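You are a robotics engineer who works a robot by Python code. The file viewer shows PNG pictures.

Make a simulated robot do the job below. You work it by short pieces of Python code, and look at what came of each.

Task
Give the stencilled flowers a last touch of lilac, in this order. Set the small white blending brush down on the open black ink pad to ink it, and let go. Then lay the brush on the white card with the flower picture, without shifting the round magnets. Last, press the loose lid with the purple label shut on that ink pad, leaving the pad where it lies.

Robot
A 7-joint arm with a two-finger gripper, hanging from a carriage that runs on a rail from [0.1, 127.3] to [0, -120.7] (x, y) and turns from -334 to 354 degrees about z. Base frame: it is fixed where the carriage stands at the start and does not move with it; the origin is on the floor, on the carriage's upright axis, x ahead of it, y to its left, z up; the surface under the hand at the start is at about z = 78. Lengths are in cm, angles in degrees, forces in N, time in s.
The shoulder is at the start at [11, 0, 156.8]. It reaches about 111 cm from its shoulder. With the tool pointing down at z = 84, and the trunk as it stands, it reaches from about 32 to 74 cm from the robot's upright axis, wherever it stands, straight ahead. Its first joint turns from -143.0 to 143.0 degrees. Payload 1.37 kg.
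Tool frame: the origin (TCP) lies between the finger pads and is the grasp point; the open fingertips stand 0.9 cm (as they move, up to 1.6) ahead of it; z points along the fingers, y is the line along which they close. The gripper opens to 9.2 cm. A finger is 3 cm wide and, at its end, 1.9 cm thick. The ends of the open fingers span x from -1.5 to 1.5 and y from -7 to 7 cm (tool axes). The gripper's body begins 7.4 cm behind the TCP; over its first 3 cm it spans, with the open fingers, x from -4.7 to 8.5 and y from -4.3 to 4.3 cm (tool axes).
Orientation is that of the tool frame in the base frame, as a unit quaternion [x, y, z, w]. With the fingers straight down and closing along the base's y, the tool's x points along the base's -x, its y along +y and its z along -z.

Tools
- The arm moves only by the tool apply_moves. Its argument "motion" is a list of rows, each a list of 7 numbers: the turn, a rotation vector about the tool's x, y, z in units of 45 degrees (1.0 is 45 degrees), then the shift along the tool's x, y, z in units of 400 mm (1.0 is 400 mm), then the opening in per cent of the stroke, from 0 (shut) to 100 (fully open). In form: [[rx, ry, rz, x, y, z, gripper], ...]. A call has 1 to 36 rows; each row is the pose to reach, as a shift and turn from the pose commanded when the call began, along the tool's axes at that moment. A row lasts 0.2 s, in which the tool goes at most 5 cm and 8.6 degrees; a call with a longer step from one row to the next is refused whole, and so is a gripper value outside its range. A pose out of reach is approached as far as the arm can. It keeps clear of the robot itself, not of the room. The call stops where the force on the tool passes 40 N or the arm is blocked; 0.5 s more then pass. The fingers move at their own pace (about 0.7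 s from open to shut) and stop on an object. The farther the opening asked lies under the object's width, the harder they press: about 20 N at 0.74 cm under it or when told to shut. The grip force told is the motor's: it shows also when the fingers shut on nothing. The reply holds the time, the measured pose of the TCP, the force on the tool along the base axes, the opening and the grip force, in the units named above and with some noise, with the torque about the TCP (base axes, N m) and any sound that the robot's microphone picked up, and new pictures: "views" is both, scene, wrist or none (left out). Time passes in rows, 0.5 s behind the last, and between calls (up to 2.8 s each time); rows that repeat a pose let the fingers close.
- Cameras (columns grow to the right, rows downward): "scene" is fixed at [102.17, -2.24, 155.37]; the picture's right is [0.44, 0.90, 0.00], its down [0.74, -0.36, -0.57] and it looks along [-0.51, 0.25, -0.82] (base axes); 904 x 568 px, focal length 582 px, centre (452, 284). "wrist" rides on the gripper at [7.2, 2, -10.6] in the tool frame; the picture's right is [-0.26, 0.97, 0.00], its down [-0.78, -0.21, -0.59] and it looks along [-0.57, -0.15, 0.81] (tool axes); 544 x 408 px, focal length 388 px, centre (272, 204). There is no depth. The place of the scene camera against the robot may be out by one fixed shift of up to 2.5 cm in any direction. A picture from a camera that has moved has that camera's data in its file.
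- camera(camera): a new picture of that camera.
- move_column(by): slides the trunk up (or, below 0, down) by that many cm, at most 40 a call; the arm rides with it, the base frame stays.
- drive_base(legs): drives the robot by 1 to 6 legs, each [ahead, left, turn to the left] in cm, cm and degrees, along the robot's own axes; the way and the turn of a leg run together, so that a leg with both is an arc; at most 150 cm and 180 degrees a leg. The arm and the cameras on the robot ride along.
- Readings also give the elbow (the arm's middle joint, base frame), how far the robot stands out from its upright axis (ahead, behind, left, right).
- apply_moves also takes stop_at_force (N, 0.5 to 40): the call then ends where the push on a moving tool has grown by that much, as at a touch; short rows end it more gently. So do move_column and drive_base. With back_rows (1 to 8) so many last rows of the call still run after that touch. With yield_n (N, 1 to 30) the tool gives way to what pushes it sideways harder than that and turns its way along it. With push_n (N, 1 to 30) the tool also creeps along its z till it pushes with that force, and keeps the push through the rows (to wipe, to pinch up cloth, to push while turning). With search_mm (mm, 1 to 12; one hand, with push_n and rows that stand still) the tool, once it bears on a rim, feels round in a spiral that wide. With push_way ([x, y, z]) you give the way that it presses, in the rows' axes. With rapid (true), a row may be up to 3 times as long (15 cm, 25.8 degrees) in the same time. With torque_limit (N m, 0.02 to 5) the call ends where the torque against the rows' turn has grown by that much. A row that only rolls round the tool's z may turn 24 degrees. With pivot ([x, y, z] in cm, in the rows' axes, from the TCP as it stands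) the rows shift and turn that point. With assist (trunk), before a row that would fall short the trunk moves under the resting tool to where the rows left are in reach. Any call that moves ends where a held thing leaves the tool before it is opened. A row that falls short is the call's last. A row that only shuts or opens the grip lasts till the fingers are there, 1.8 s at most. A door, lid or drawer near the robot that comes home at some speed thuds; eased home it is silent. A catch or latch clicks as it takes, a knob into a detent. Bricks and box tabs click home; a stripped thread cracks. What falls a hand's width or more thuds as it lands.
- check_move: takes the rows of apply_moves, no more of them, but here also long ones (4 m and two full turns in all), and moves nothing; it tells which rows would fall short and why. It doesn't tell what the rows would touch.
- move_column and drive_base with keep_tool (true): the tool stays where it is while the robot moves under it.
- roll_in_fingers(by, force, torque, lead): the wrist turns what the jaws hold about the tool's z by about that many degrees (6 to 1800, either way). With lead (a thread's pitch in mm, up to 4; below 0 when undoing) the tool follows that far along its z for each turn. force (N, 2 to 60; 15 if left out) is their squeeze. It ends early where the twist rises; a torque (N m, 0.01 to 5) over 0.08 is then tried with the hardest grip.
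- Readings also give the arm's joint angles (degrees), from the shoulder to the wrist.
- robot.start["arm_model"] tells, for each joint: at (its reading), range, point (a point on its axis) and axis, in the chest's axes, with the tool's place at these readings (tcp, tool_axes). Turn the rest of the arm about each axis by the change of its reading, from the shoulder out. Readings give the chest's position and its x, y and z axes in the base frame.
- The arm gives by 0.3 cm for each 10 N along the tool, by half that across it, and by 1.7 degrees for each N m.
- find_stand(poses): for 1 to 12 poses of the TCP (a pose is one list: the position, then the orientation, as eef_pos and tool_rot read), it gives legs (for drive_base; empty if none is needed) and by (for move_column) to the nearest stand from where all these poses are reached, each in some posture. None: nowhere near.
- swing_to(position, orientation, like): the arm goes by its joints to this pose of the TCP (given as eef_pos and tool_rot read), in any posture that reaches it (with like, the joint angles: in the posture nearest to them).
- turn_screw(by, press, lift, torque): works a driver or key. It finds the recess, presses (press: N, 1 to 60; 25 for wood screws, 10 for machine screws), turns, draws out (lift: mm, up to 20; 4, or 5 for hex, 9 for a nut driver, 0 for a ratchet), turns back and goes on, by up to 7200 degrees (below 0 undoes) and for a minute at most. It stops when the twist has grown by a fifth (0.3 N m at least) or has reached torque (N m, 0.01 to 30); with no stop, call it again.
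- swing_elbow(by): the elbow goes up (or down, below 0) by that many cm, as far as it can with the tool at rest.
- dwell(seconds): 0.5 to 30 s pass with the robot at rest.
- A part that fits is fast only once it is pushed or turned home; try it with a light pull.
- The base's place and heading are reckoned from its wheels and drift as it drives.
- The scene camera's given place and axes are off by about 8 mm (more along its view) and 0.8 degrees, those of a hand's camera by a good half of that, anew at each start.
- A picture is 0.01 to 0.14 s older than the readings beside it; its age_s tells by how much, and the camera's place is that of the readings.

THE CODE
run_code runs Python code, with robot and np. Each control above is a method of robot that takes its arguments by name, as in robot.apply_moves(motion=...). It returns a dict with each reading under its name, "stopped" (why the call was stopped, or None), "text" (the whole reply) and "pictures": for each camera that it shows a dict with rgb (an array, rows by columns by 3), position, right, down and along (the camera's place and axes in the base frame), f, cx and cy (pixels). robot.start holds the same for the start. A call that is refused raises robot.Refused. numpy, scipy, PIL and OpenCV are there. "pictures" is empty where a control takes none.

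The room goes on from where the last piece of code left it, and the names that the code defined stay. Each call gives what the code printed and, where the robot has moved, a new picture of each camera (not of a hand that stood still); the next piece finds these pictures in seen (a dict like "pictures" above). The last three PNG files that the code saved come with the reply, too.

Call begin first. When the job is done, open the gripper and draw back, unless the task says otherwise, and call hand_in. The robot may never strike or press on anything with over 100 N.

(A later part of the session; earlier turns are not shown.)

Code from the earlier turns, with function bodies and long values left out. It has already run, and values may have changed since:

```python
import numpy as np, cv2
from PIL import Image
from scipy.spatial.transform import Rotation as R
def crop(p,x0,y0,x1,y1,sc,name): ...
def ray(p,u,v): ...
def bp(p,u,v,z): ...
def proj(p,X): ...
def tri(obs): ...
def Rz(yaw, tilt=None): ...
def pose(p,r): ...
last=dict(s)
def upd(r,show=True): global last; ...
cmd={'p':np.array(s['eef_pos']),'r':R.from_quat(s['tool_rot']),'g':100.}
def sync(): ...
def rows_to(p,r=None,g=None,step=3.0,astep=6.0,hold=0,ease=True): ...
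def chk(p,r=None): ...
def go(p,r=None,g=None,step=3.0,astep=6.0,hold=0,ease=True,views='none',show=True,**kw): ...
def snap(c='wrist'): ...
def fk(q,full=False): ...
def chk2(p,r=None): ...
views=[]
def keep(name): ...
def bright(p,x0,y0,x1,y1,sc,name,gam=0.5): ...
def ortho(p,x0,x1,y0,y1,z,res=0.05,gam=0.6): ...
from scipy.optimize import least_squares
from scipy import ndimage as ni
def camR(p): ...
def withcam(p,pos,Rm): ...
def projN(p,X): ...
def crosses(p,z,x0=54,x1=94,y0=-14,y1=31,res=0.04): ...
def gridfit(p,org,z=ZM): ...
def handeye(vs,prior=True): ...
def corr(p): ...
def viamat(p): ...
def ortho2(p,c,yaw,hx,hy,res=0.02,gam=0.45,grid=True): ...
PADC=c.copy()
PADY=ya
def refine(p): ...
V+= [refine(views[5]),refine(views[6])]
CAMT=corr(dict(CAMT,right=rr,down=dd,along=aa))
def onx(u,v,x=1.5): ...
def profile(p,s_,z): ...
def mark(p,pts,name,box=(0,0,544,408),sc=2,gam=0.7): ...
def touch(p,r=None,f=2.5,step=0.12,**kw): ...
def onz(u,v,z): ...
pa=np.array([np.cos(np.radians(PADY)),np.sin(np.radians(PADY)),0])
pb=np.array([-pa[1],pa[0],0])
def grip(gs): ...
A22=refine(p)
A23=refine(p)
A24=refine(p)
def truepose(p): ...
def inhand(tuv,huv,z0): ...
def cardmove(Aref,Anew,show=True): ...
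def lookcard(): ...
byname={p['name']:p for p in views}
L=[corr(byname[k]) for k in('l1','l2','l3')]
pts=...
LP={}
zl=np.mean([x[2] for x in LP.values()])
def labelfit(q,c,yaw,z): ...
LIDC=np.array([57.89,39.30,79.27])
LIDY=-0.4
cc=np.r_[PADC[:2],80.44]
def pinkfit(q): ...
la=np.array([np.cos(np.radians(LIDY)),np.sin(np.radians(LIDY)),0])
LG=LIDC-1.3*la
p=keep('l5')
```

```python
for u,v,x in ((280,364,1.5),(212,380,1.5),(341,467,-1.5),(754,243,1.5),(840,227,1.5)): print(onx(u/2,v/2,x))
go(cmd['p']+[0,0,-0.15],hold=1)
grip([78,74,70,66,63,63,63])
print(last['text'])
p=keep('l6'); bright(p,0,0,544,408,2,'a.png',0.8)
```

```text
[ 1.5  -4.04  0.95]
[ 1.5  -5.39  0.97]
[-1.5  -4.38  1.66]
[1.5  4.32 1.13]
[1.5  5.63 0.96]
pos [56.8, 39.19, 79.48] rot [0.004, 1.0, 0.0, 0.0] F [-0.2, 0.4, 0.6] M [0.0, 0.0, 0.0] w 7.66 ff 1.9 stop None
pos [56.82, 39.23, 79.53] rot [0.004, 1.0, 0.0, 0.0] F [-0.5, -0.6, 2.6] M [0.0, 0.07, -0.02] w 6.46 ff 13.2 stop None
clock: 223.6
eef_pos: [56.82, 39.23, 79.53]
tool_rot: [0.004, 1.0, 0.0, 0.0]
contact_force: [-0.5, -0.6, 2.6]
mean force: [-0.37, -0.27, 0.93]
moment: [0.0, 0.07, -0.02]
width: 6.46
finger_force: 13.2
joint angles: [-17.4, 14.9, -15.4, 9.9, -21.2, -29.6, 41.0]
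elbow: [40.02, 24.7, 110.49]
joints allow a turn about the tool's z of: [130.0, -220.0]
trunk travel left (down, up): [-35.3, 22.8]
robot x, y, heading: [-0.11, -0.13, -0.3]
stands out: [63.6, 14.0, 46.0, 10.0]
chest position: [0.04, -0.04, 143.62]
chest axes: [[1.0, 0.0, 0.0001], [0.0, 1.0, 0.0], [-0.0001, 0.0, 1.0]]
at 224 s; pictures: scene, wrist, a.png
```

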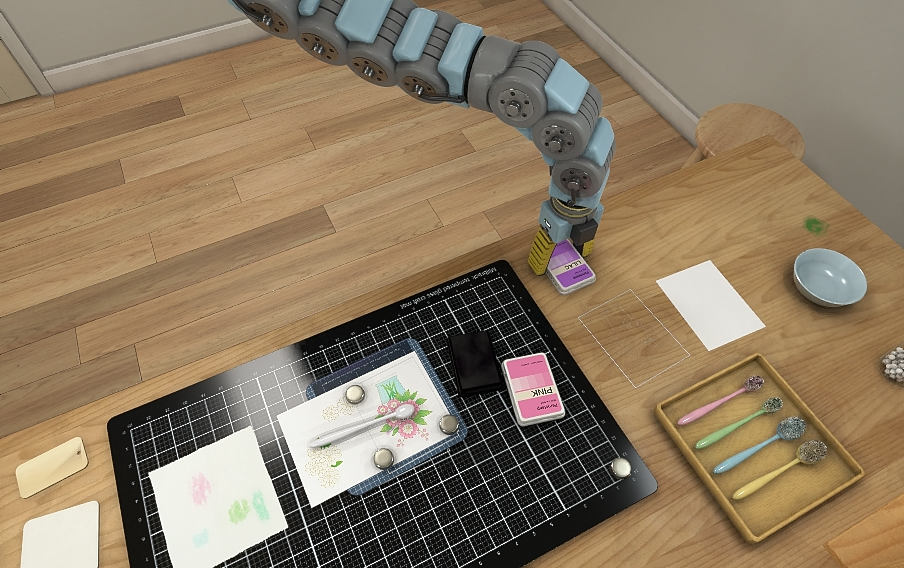

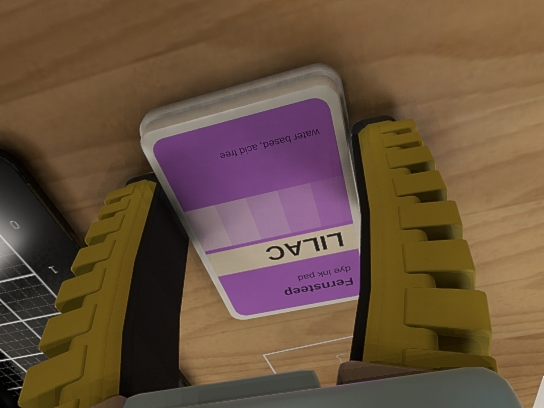

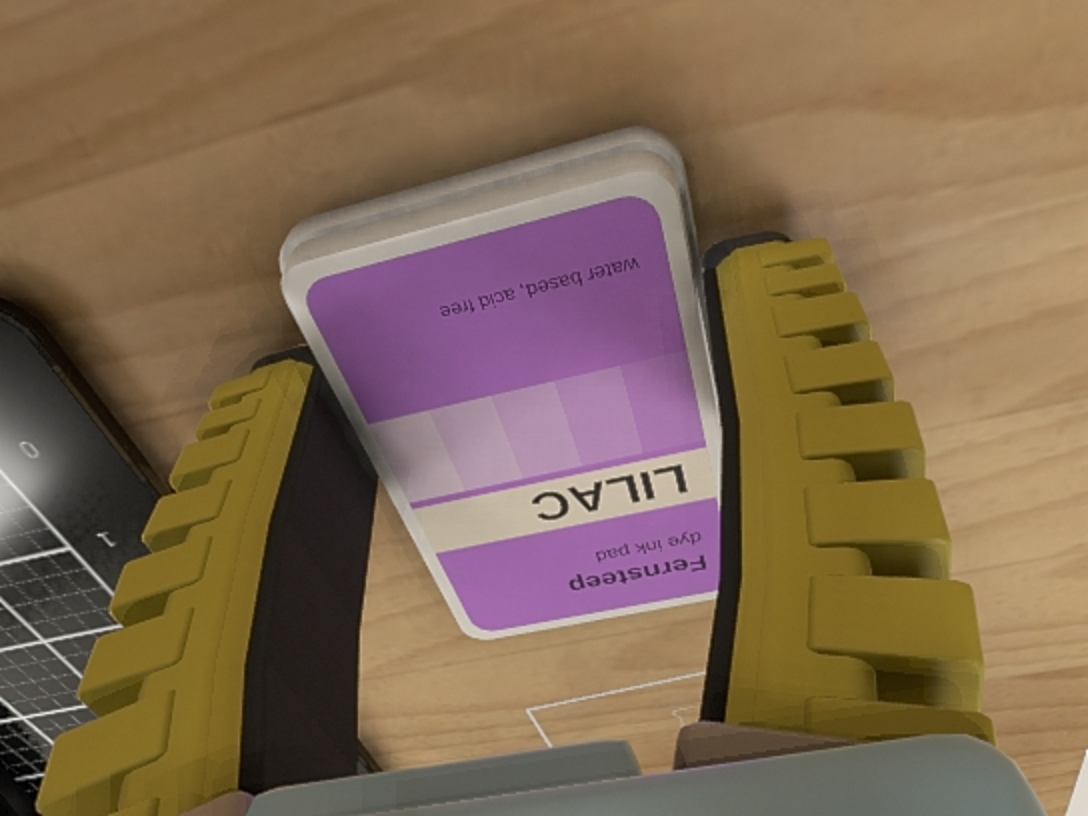

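```python
go(cmd['p']+[0,0,2],step=0.4,hold=2)
p=keep('l7'); bright(p,0,0,544,408,2,'a.png',0.8)
# label template in lid coordinates
RES=0.025
def lidortho(cam,Rl,tl_,hx=4.6,hy=3.0):
    xs=np.arange(-hx,hx,RES)+RES/2;ys=np.arange(-hy,hy,RES)+RES/2
    X,Y=np.meshgrid(xs,ys,indexing='ij');Wd=np.stack([X,Y,0*X],-1)@Rl.T+tl_
    uv=projN(cam,Wd)-0.5
    return cv2.remap(cam['rgb'],uv[...,0].astype(np.float32),uv[...,1].astype(np.float32),cv2.INTER_LINEAR)
def edgepts(cam,Rl,tl_):
    # sub-pixel points on the label's outline, as (pixel, which side)
    im=lidortho(cam,Rl,tl_,5.2,3.6).astype(float);g=(im[...,2]+im[...,0])/2-im[...,1];g/= (im.mean(-1)+10);g=ni.gaussian_filter(g,1.2)
    out=[]
    X=lambda i:(i+.5)*RES-5.2;Y=lambda j:(j+.5)*RES-3.6
    for x in list(np.arange(-3.8,-1.8,0.2))+list(np.arange(2.0,3.85,0.2)):
        i=int((x+5.2)/RES)
        for sg in(-1,1):
            js=np.arange(int((sg*2.83-0.3+3.6)/RES),int((sg*2.83+0.3+3.6)/RES));d=-sg*np.gradient(g[i])[js];k=np.argmax(d)
            if d[k]>0.015 and 2<k<len(js)-3:
                w=d[k-3:k+4].clip(0);out.append((X(i),Y((js[k-3:k+4]*w).sum()/w.sum()),1,sg*2.825))
    for y in np.arange(-2.2,2.25,0.2):
        j=int((y+3.6)/RES)
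        for sg in(-1,1):
            is_=np.arange(int((sg*4.42-0.3+5.2)/RES),int((sg*4.42+0.3+5.2)/RES));d=-sg*np.gradient(g[:,j])[is_];k=np.argmax(d)
            if d[k]>0.01 and 2<k<len(is_)-3:
                w=d[k-3:k+4].clip(0);out.append((X((is_[k-3:k+4]*w).sum()/w.sum()),Y(j),0,sg*4.42))
    o=np.array(out);uv=projN(cam,np.c_[o[:,:2],np.zeros(len(o))]@Rl.T+tl_);return uv,o[:,2].astype(int),o[:,3]
def lidpose(cam,Rl,tl_,verbose=True):
    for it in range(3):
        uv,ax,val=edgepts(cam,Rl,tl_)
        D=np.array([ray(cam,*q)[1] for q in uv]);o=cam['position']
        def f(x):
            Rn=Rl@R.from_rotvec(x[3:]).as_matrix();ol=Rn.T@(o-tl_-x[:3]);Dl=D@Rn
            P=ol-Dl*(ol[2]/Dl[:,2])[:,None];return P[np.arange(len(P)),ax]-val
        r=least_squares(f,np.zeros(6),loss='soft_l1',f_scale=0.01);tl_=tl_+r.x[:3];Rl=Rl@R.from_rotvec(r.x[3:]).as_matrix()
    if verbose: print('n',len(uv),'mad',np.median(abs(r.fun)).round(3),'t',tl_,'rot',R.from_matrix(Rl).as_euler('xyz',degrees=True))
    return Rl,tl_
for q in L+[corr(byname['l1'])][:0]: lidpose(q,np.eye(3),LIDC)
byname={p['name']:p for p in views}
Rflip=Rz(0).inv().as_matrix()
for k in('l5','l6','l7'):
    Rl,tl_=lidpose(dict(CAMT,rgb=byname[k]['rgb']),Rflip,np.array([-1.2,0,0.3]))
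```

```text
pos [56.76, 39.22, 81.46] rot [0.004, 1.0, 0.0, 0.001] F [0.0, 0.1, 0.8] M [0.02, 0.0, -0.03] w 6.4 ff 11.4 stop None
n 76 mad 0.007 t [57.92 39.32 79.22] rot [-0.06 -0.03 -0.13]
n 86 mad 0.004 t [57.92 39.33 79.17] rot [ 0.04 -0.12 -0.14]
n 86 mad 0.001 t [57.85 39.31 79.25] rot [-0.02 -0.08 -0.09]
n 86 mad 0.001 t [-1.36  0.07  0.37] rot [179.95  -0.13 179.52]
n 86 mad 0.002 t [-1.3   0.09  0.3 ] rot [179.94  -0.13 179.69]
n 86 mad 0.002 t [-1.3   0.09  0.31] rot [179.96  -0.13 179.7 ]
at 226 s; pictures: scene, wrist, a.png
```

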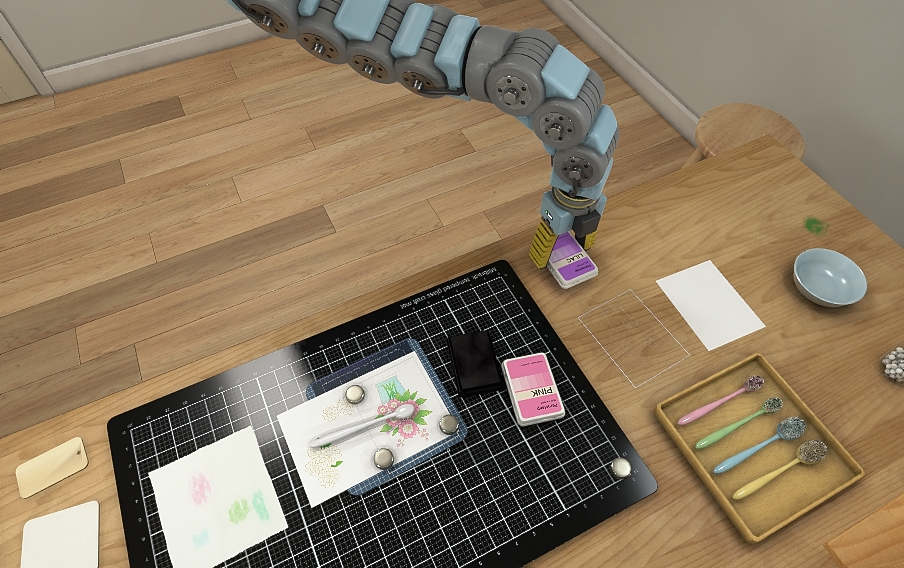

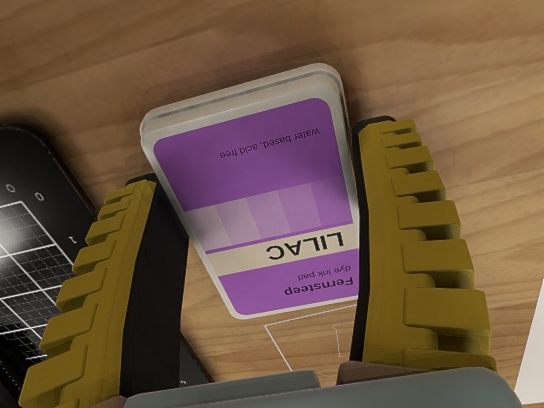

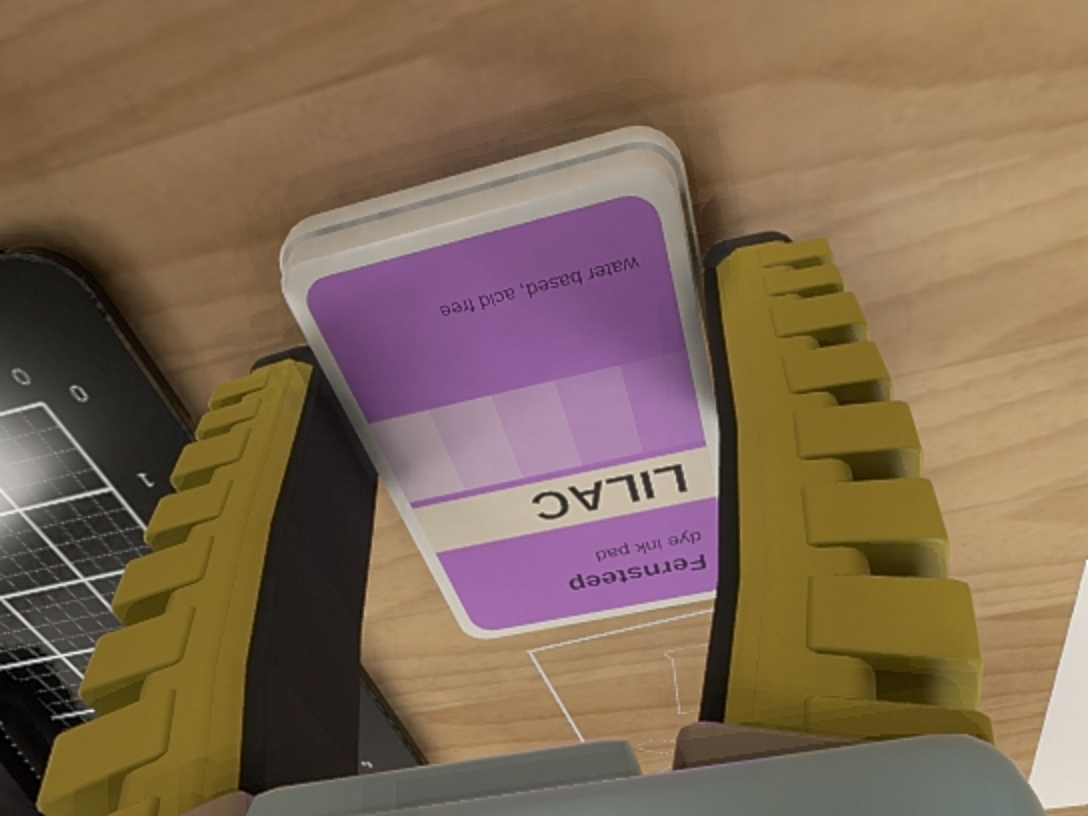

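```python
LT=tl_.copy();LR=Rl.copy()
go(cmd['p']+[0,0,5],step=1.5)
Rpad=R.from_euler('z',PADY,degrees=True)*R.from_matrix(LR).inv()
def toolfor(c): return np.array(c)-Rpad.apply(LT)
go(toolfor(np.r_[PADC[:2],88])+4.5*pa,Rpad,step=2,hold=2)
p=keep('l8');A=refine(p);bright(p,0,0,544,408,2,'a.png',0.5)
Image.fromarray(np.hstack([ortho2(q,PADC,PADY,6,4.5,0.02) for q in (A,V[1])])).save('b.png')
print(last['text'])
```

```text
pos [56.64, 39.23, 86.41] rot [0.004, 1.0, 0.001, 0.001] F [0.5, -0.1, -0.3] M [-0.02, -0.03, 0.0] w 6.4 ff 11.9 stop None
pos [70.88, 16.86, 88.22] rot [0.131, 0.991, -0.001, 0.0] F [0.6, 1.2, -0.9] M [0.0, 0.01, 0.01] w 6.4 ff 12.7 stop None
l8 31 31 rms 0.08 m [ 0.1  -0.08] org [55.56 28.73 78.47] rot [0.03 0.14 0.09]
clock: 230.7
eef_pos: [70.88, 16.86, 88.22]
tool_rot: [0.131, 0.991, -0.001, 0.0]
contact_force: [0.6, 1.2, -0.9]
mean force: [-0.23, -0.62, -0.01]
moment: [0.0, 0.01, 0.01]
width: 6.4
finger_force: 12.7
joint angles: [-3.5, 15.2, -9.9, 15.4, -14.6, -36.0, 28.4]
elbow: [48.49, 11.88, 112.68]
joints allow a turn about the tool's z of: [140.0, -200.0]
trunk travel left (down, up): [-35.3, 22.8]
robot x, y, heading: [-0.11, -0.13, -0.3]
stands out: [76.8, 14.0, 22.9, 10.0]
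chest position: [0.03, -0.04, 143.61]
chest axes: [[1.0, 0.0, 0.0], [0.0, 1.0, 0.0], [0.0, 0.0, 1.0]]
at 231 s; pictures: scene, wrist, a.png, b.png
```

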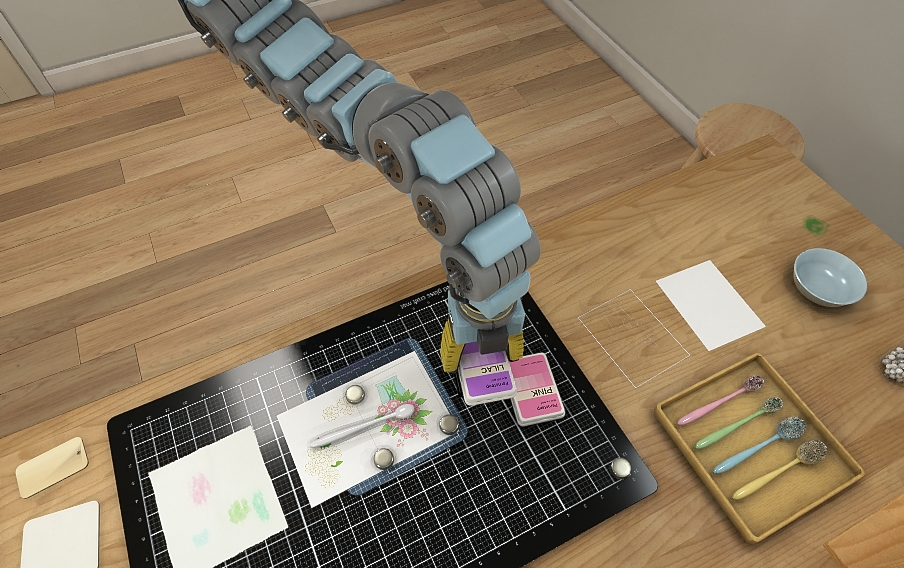

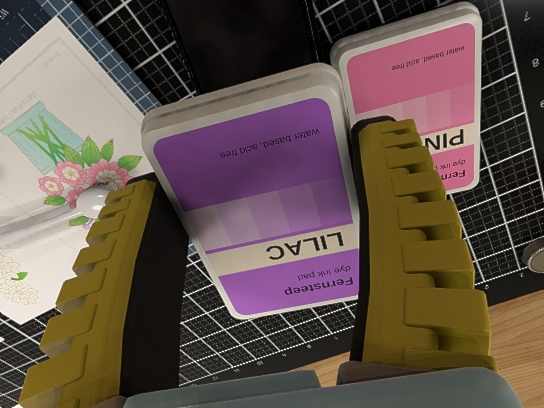

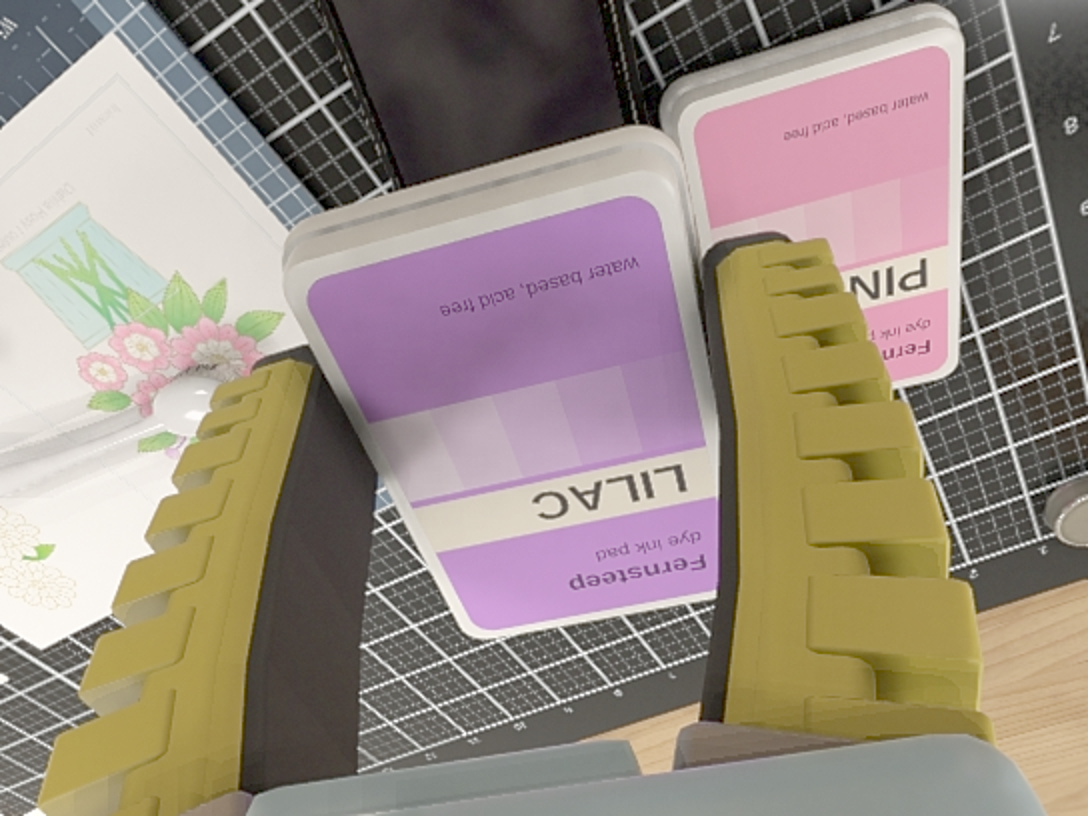

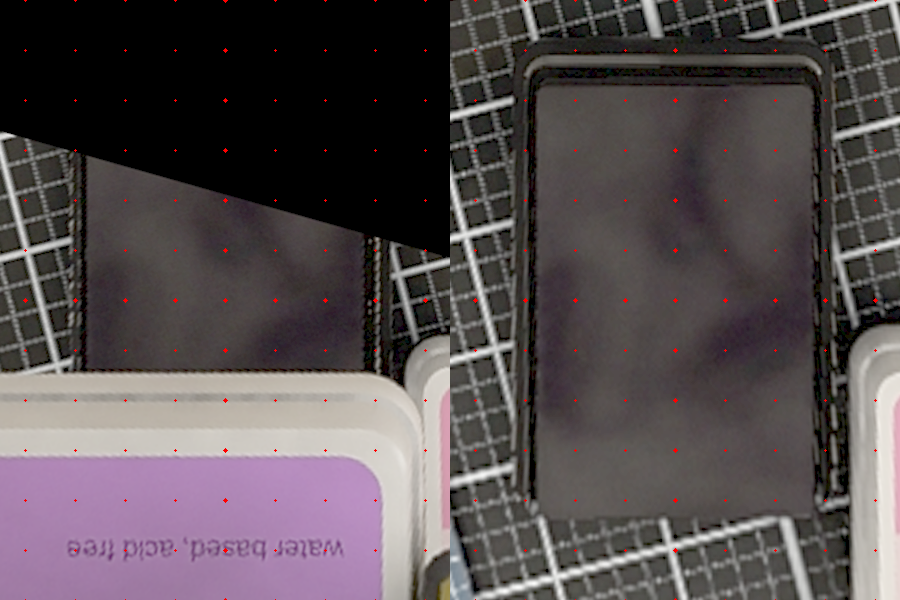

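```python
def liderr():
    p=keep('e%d'%len(views));A=refine(p)
    tp,tr=truepose(p)
    Rl,t=lidpose(A,tr.as_matrix()@LR,tp+tr.apply(LT),False)
    d=t-PADC;rv=(Rpad0.inv()*R.from_matrix(Rl)).as_rotvec(degrees=True)
    print('lid err along %.2f across %.2f  top z %.2f  rot'%(d@pa,d@pb,t[2]),rv)
    return t,rv,A
Rpad0=R.from_euler('z',PADY,degrees=True)
go(toolfor(np.r_[PADC[:2],85]),Rpad,step=1.5)
go(toolfor(np.r_[PADC[:2],81.9]),Rpad,step=0.8,hold=2)
t,rv,A=liderr()
bright(A,0,0,544,408,2,'a.png',0.5)
crop(snap('scene'),400,280,560,440,6,'b.png')
```

```text
pos [66.24, 17.93, 85.25] rot [0.131, 0.991, -0.001, 0.0] F [-0.6, -0.6, -0.1] M [0.01, -0.02, -0.02] w 6.4 ff 12.3 stop None
pos [66.45, 17.82, 82.07] rot [0.131, 0.991, -0.001, 0.0] F [0.2, -0.7, -0.2] M [0.0, -0.05, -0.01] w 6.4 ff 11.9 stop None
e47 17 17 rms 0.08 m [0.04 0.  ] org [55.64 28.73 78.46] rot [ 0.   -0.04  0.05]
lid err along 0.07 across -0.08  top z 81.72  rot [-0.15  0.01 -0.07]
at 234 s; pictures: scene, wrist, a.png, b.png
```

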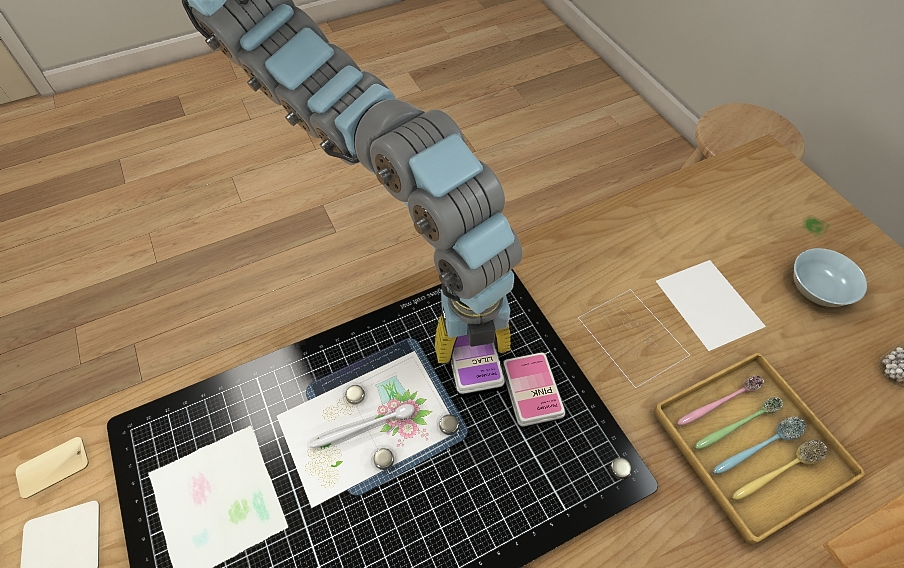

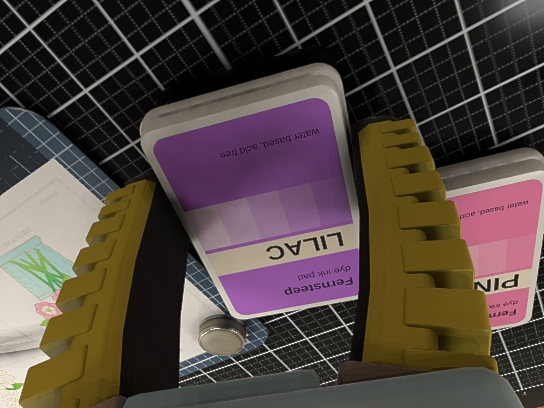

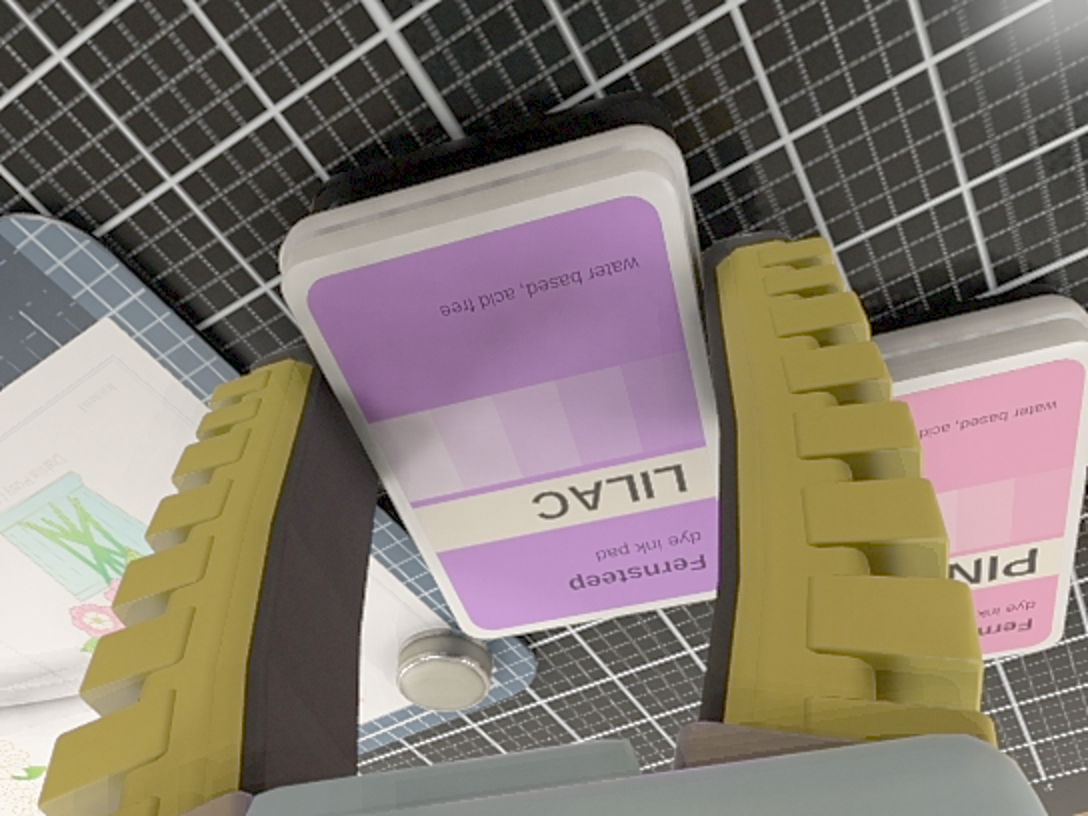

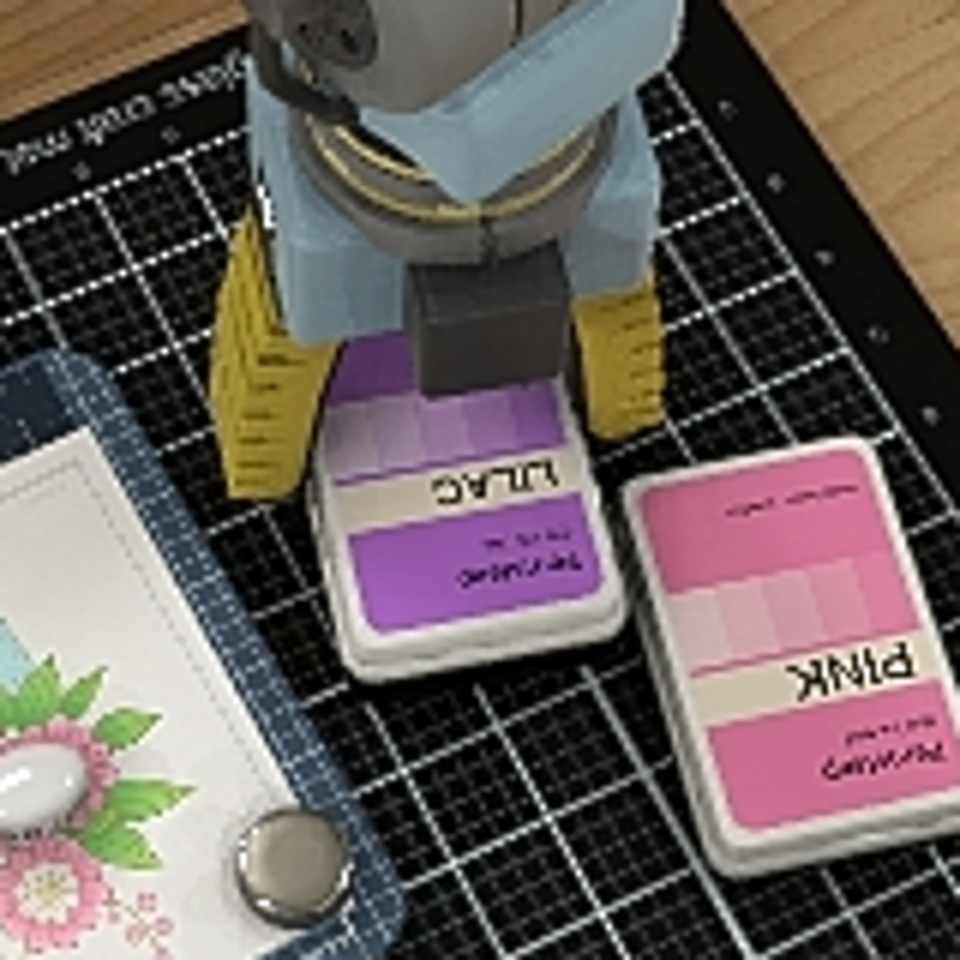

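```python
go(cmd['p']-0.07*pa+0.08*pb+[0,0,-0.3],hold=2)
t,rv,A=liderr()
d=(t-PADC)*[1,1,0]
touch(cmd['p']-0.6*d+[0,0,80.25-t[2]],f=3,step=0.06)
t,rv,A=liderr()
bright(A,0,0,544,408,2,'a.png',0.5)
crop(snap('scene'),400,280,560,440,6,'b.png')
```

```text
pos [66.39, 17.91, 81.78] rot [0.131, 0.991, 0.0, 0.0] F [0.4, -0.4, -0.1] M [0.0, 0.0, 0.01] w 6.4 ff 12.0 stop None
e48 16 16 rms 0.07 m [-0.02 -0.05] org [55.6  28.68 78.48] rot [ 0.02 -0.12  0.05]
lid err along 0.00 across 0.05  top z 81.43  rot [-0.12 -0.04 -0.05]
pos [66.26, 17.93, 80.74] rot [0.131, 0.991, 0.0, 0.0] F [0.6, 0.3, 1.4] M [0.05, 0.06, -0.02] w 6.4 ff 12.3 stop stopped in row 20: the force on the tool changed by as much as was asked; the commanded pose now lies on the row's line, as far along as the tool got
clock: 239.5
eef_pos: [66.26, 17.93, 80.74]
tool_rot: [0.131, 0.991, 0.0, 0.0]
contact_force: [0.6, 0.3, 1.4]
moment: [0.05, 0.06, -0.02]
width: 6.4
finger_force: 12.3
joint angles: [-5.1, 12.4, -9.8, 15.5, -15.8, -33.4, 29.4]
elbow: [44.29, 12.05, 108.09]
joints allow a turn about the tool's z of: [140.0, -210.0]
trunk travel left (down, up): [-35.3, 22.8]
robot x, y, heading: [-0.11, -0.13, -0.3]
stands out: [72.6, 14.0, 23.9, 10.0]
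chest position: [0.04, -0.04, 143.61]
chest axes: [[1.0, 0.0, 0.0001], [0.0, 1.0, 0.0], [-0.0001, 0.0, 1.0]]
stopped in row 20: the force on the tool changed by as much as was asked; the commanded pose now lies on the row's line, as far along as the tool got
e49 14 14 rms 0.06 m [ 0.2  -0.05] org [55.71 28.7  78.51] rot [-0.02  0.04  0.1 ]
lid err along -0.03 across -0.06  top z 80.42  rot [ 0.02  0.11 -0.02]
at 240 s; pictures: scene, wrist, a.png, b.png
```

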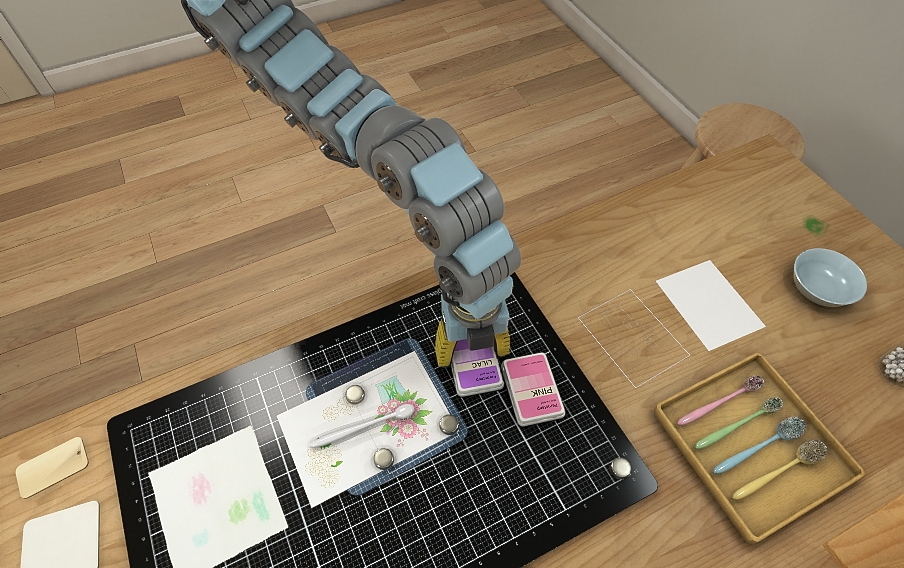

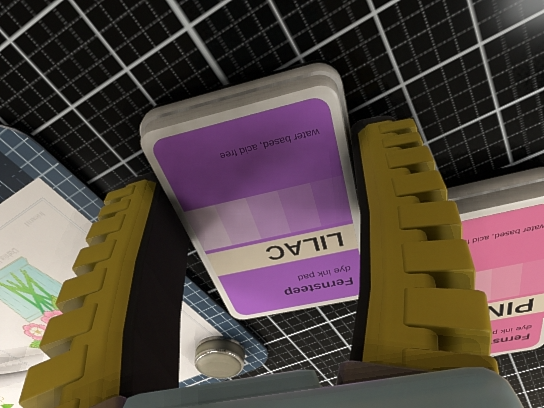

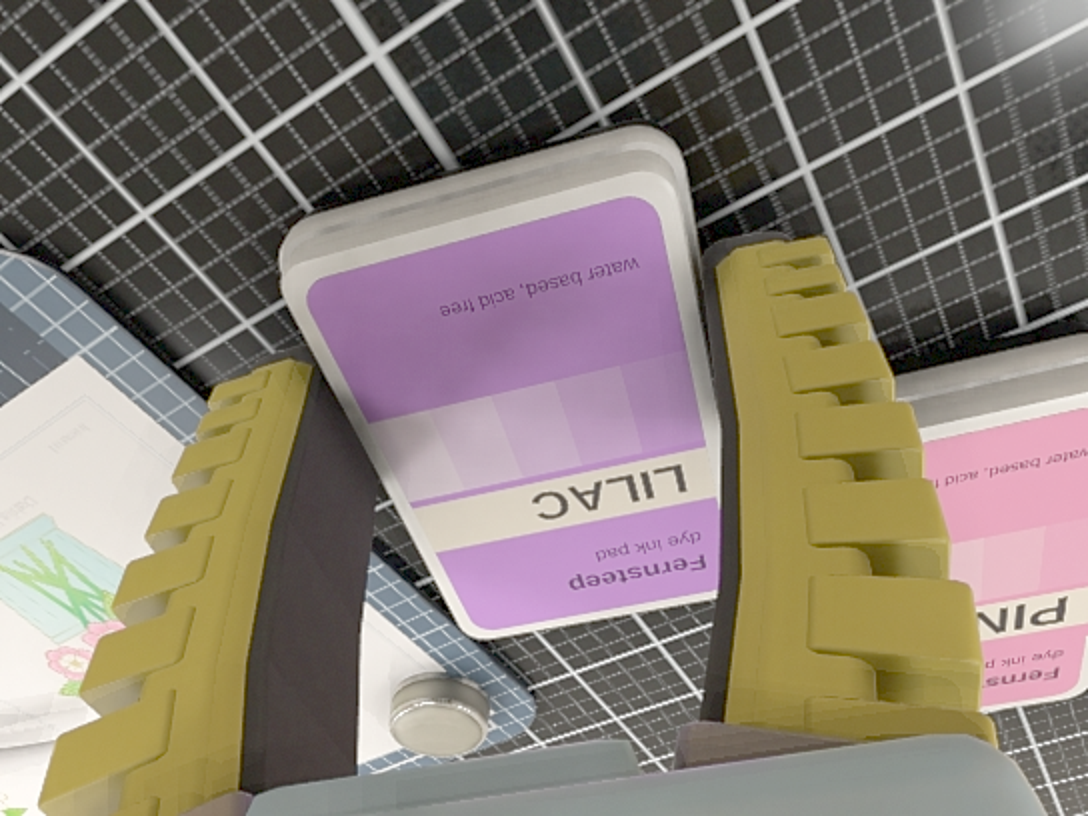

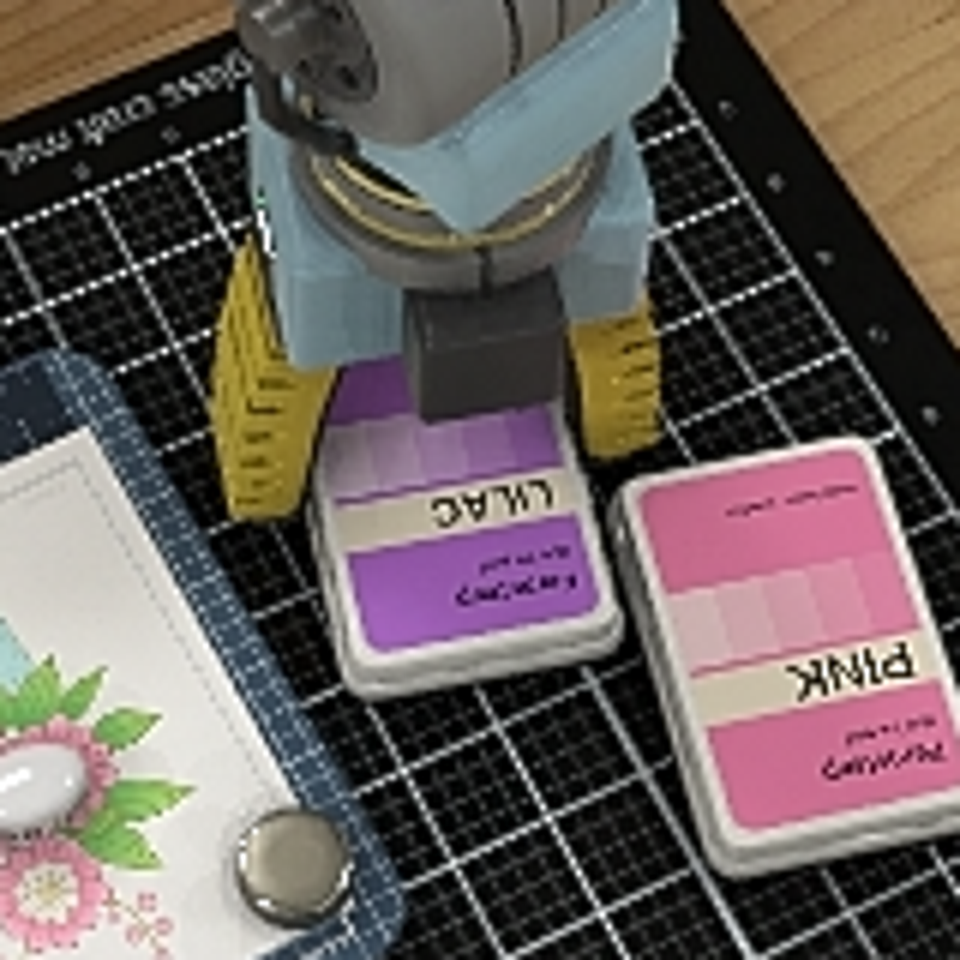

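```python
r=touch(cmd['p']+[0,0,-0.7],f=9,step=0.05)
t,rv,A=liderr()
print(robot.dwell(seconds=0.6)['text'])
bright(A,0,0,544,408,2,'a.png',0.5)
```

```text
pos [66.34, 17.89, 80.96] rot [0.131, 0.991, 0.0, 0.001] F [-1.2, 0.0, 3.1] M [0.0, -0.02, 0.04] w 6.4 ff 15.0 stop stopped in row 10: the force on the tool changed by as much as was asked; the commanded pose now lies on the row's line, as far along as the tool got
clock: 242.0
eef_pos: [66.34, 17.89, 80.96]
tool_rot: [0.131, 0.991, 0.0, 0.001]
contact_force: [-1.2, 0.0, 3.1]
moment: [0.0, -0.02, 0.04]
width: 6.4
finger_force: 15.0
joint angles: [-5.2, 12.3, -9.8, 15.5, -15.9, -33.4, 29.5]
elbow: [44.11, 12.19, 107.94]
joints allow a turn about the tool's z of: [140.0, -210.0]
trunk travel left (down, up): [-35.3, 22.8]
robot x, y, heading: [-0.11, -0.13, -0.3]
stands out: [72.5, 14.0, 24.0, 10.0]
chest position: [0.04, -0.04, 143.61]
chest axes: [[1.0, 0.0001, 0.0001], [-0.0001, 1.0, 0.0], [-0.0001, 0.0, 1.0]]
heard: snap
stopped in row 10: the force on the tool changed by as much as was asked; the commanded pose now lies on the row's line, as far along as the tool got
e50 14 14 rms 0.07 m [0.11 0.06] org [55.71 28.81 78.45] rot [ 0.07 -0.01  0.07]
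lid err along -0.07 across 0.03  top z 80.43  rot [ 0.07  0.11 -0.07]
clock: 242.6
eef_pos: [66.34, 17.87, 80.96]
tool_rot: [0.131, 0.991, 0.001, 0.001]
contact_force: [-0.1, 1.3, 3.1]
mean force: [0.27, 0.75, 2.59]
moment: [0.01, 0.03, 0.03]
width: 6.44
finger_force: 12.8
joint angles: [-5.2, 12.3, -9.8, 15.6, -15.8, -33.4, 29.4]
elbow: [44.32, 12.1, 108.17]
trunk travel left (down, up): [-35.3, 22.8]
robot x, y, heading: [-0.11, -0.13, -0.3]
stands out: [72.5, 14.0, 24.0, 10.0]
chest position: [0.05, -0.02, 143.62]
chest axes: [[1.0, 0.0, 0.0002], [0.0, 1.0, 0.0002], [-0.0002, -0.0002, 1.0]]
at 243 s; pictures: scene, wrist, a.png
```

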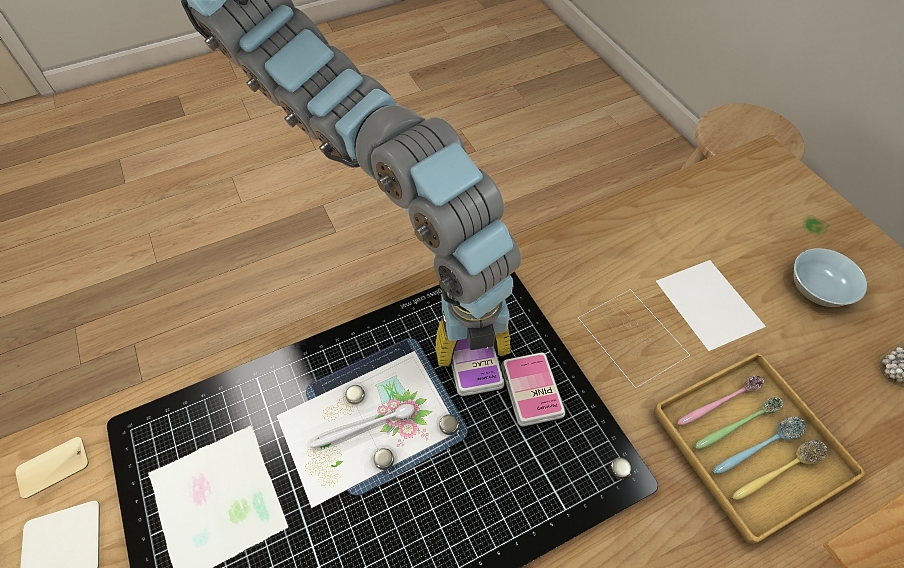

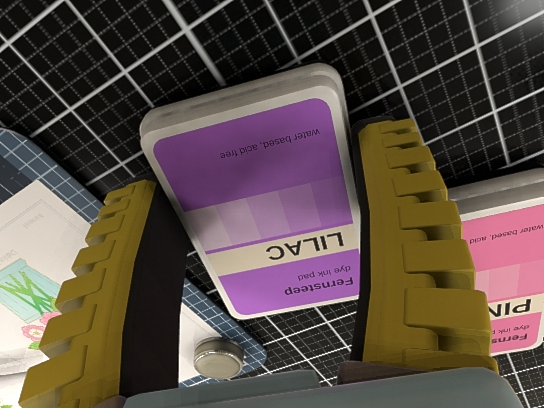

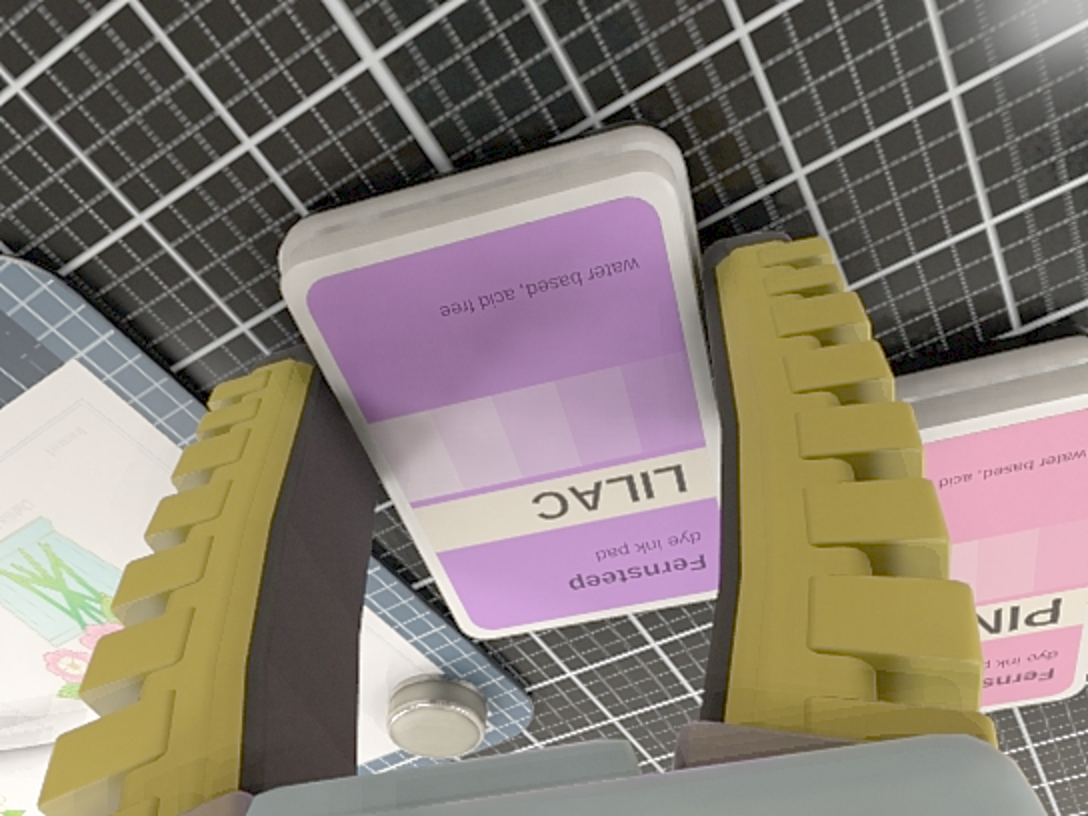

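```python
go(cmd['p']+[0,0,0.03],hold=1)
grip([70,75,80,84,84])
go(cmd['p']+[0,0,4],step=0.8)
go(np.r_[PADC[:2],84.8],Rz(PADY),g=12,hold=4)
go(np.r_[PADC[:2],82.9],step=1,hold=1)
r=touch(np.r_[PADC[:2],81.1],f=16,step=0.08)
print(robot.dwell(seconds=0.6)['text'])
go(cmd['p']+[0,0,1],step=0.3,ease=False)
go(np.r_[PADC[:2],89]+[-2,0,0],Rz(0),g=100,step=1.5,hold=3)
p=keep('f1');A=refine(p)
for nm,c_,ya_ in (('lilac',np.r_[PADC[:2],80.44],PADY),):
    Rl,t=lidpose(A,R.from_euler('z',ya_,degrees=True).as_matrix(),c_);print(nm,t-PADC)
bright(A,0,0,544,408,2,'a.png',0.6)
```

```text
pos [66.33, 17.85, 80.96] rot [0.131, 0.991, 0.001, 0.001] F [-0.1, 0.3, 2.3] M [0.04, -0.01, 0.0] w 6.44 ff 13.4 stop None
pos [66.36, 17.92, 80.72] rot [0.131, 0.991, 0.001, 0.002] F [1.2, 0.5, 0.3] M [0.0, 0.0, -0.03] w 7.79 ff 1.3 stop None
pos [66.25, 17.91, 84.82] rot [0.131, 0.991, 0.001, 0.001] F [0.1, -0.5, 0.2] M [-0.02, 0.02, 0.01] w 7.79 ff 1.7 stop None
pos [67.66, 17.6, 84.55] rot [0.131, 0.991, 0.0, 0.0] F [0.7, 0.2, 0.0] M [0.01, -0.01, -0.01] w 1.25 ff 3.6 stop None
pos [67.53, 17.55, 82.76] rot [0.131, 0.991, 0.0, 0.0] F [0.2, 0.5, -0.5] M [0.0, -0.01, 0.02] w 1.25 ff 3.6 stop None
pos [67.74, 17.59, 82.04] rot [0.131, 0.991, -0.001, 0.0] F [-0.4, 0.1, 3.5] M [0.0, -0.01, -0.02] w 1.25 ff 3.5 stop stopped in row 18: the force on the tool changed by as much as was asked; the commanded pose now lies on the row's line, as far along as the tool got
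clock: 252.7
eef_pos: [67.74, 17.59, 82.04]
tool_rot: [0.131, 0.991, -0.001, 0.0]
contact_force: [-0.4, 0.1, 3.5]
moment: [0.0, -0.01, -0.02]
width: 1.25
finger_force: 3.5
joint angles: [-4.5, 13.4, -9.7, 14.7, -15.1, -33.5, 29.6]
elbow: [45.6, 12.22, 109.31]
joints allow a turn about the tool's z of: [140.0, -200.0]
trunk travel left (down, up): [-35.3, 22.8]
robot x, y, heading: [-0.11, -0.13, -0.3]
stands out: [74.0, 14.0, 23.7, 10.0]
chest position: [0.04, -0.04, 143.6]
chest axes: [[1.0, 0.0, 0.0001], [0.0, 1.0, 0.0], [-0.0001, 0.0, 1.0]]
stopped in row 18: the force on the tool changed by as much as was asked; the commanded pose now lies on the row's line, as far along as the tool got
clock: 253.2
eef_pos: [67.73, 17.58, 82.05]
tool_rot: [0.131, 0.991, 0.0, 0.0]
contact_force: [-0.1, 0.4, 1.9]
mean force: [0.04, 0.24, 3.1]
moment: [0.06, -0.02, 0.03]
width: 1.25
finger_force: 3.7
joint angles: [-4.5, 13.3, -9.7, 14.8, -15.0, -33.5, 29.5]
elbow: [45.79, 12.24, 109.21]
trunk travel left (down, up): [-35.3, 22.8]
robot x, y, heading: [-0.11, -0.13, -0.3]
stands out: [74.0, 14.0, 23.7, 10.0]
chest position: [0.05, -0.02, 143.61]
chest axes: [[1.0, 0.0001, 0.0003], [-0.0001, 1.0, 0.0002], [-0.0003, -0.0002, 1.0]]
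pos [67.73, 17.45, 81.97] rot [0.131, 0.991, -0.001, 0.0] F [-0.5, 0.1, 0.4] M [-0.06, 0.05, 0.01] w 1.17 ff 3.8 stop stopped in row 3: the held thing left the tool; the commanded pose is now the measured one
!! err 1.09 clock: 254.1
eef_pos: [67.73, 17.45, 81.97]
tool_rot: [0.131, 0.991, -0.001, 0.0]
contact_force: [-0.5, 0.1, 0.4]
moment: [-0.06, 0.05, 0.01]
width: 1.17
finger_force: 3.8
joint angles: [-4.6, 13.2, -9.7, 15.0, -15.1, -33.6, 29.4]
elbow: [45.54, 11.87, 109.41]
joints allow a turn about the tool's z of: [140.0, -200.0]
trunk travel left (down, up): [-35.3, 22.8]
robot x, y, heading: [-0.11, -0.13, -0.3]
stands out: [73.9, 14.0, 23.6, 10.0]
chest position: [0.03, -0.04, 143.61]
chest axes: [[1.0, 0.0, 0.0], [0.0, 1.0, 0.0], [0.0, 0.0, 1.0]]
stopped in row 3: the held thing left the tool; the commanded pose is now the measured one
pos [65.42, 17.54, 89.15] rot [0.001, 1.0, -0.001, 0.002] F [0.1, -0.6, 0.3] M [-0.01, 0.01, -0.01] w 9.16 ff 0.1 stop None
f1 61 58 rms 0.1 m [-0.    0.03] org [55.6  28.81 78.43] rot [0.04 0.03 0.14]
n 86 mad 0.006 t [67.64 17.58 80.44] rot [  0.37  -0.02 -14.96]
lilac [ 0.08 -0.01  0.51]
at 256 s; pictures: scene, wrist, a.png
```

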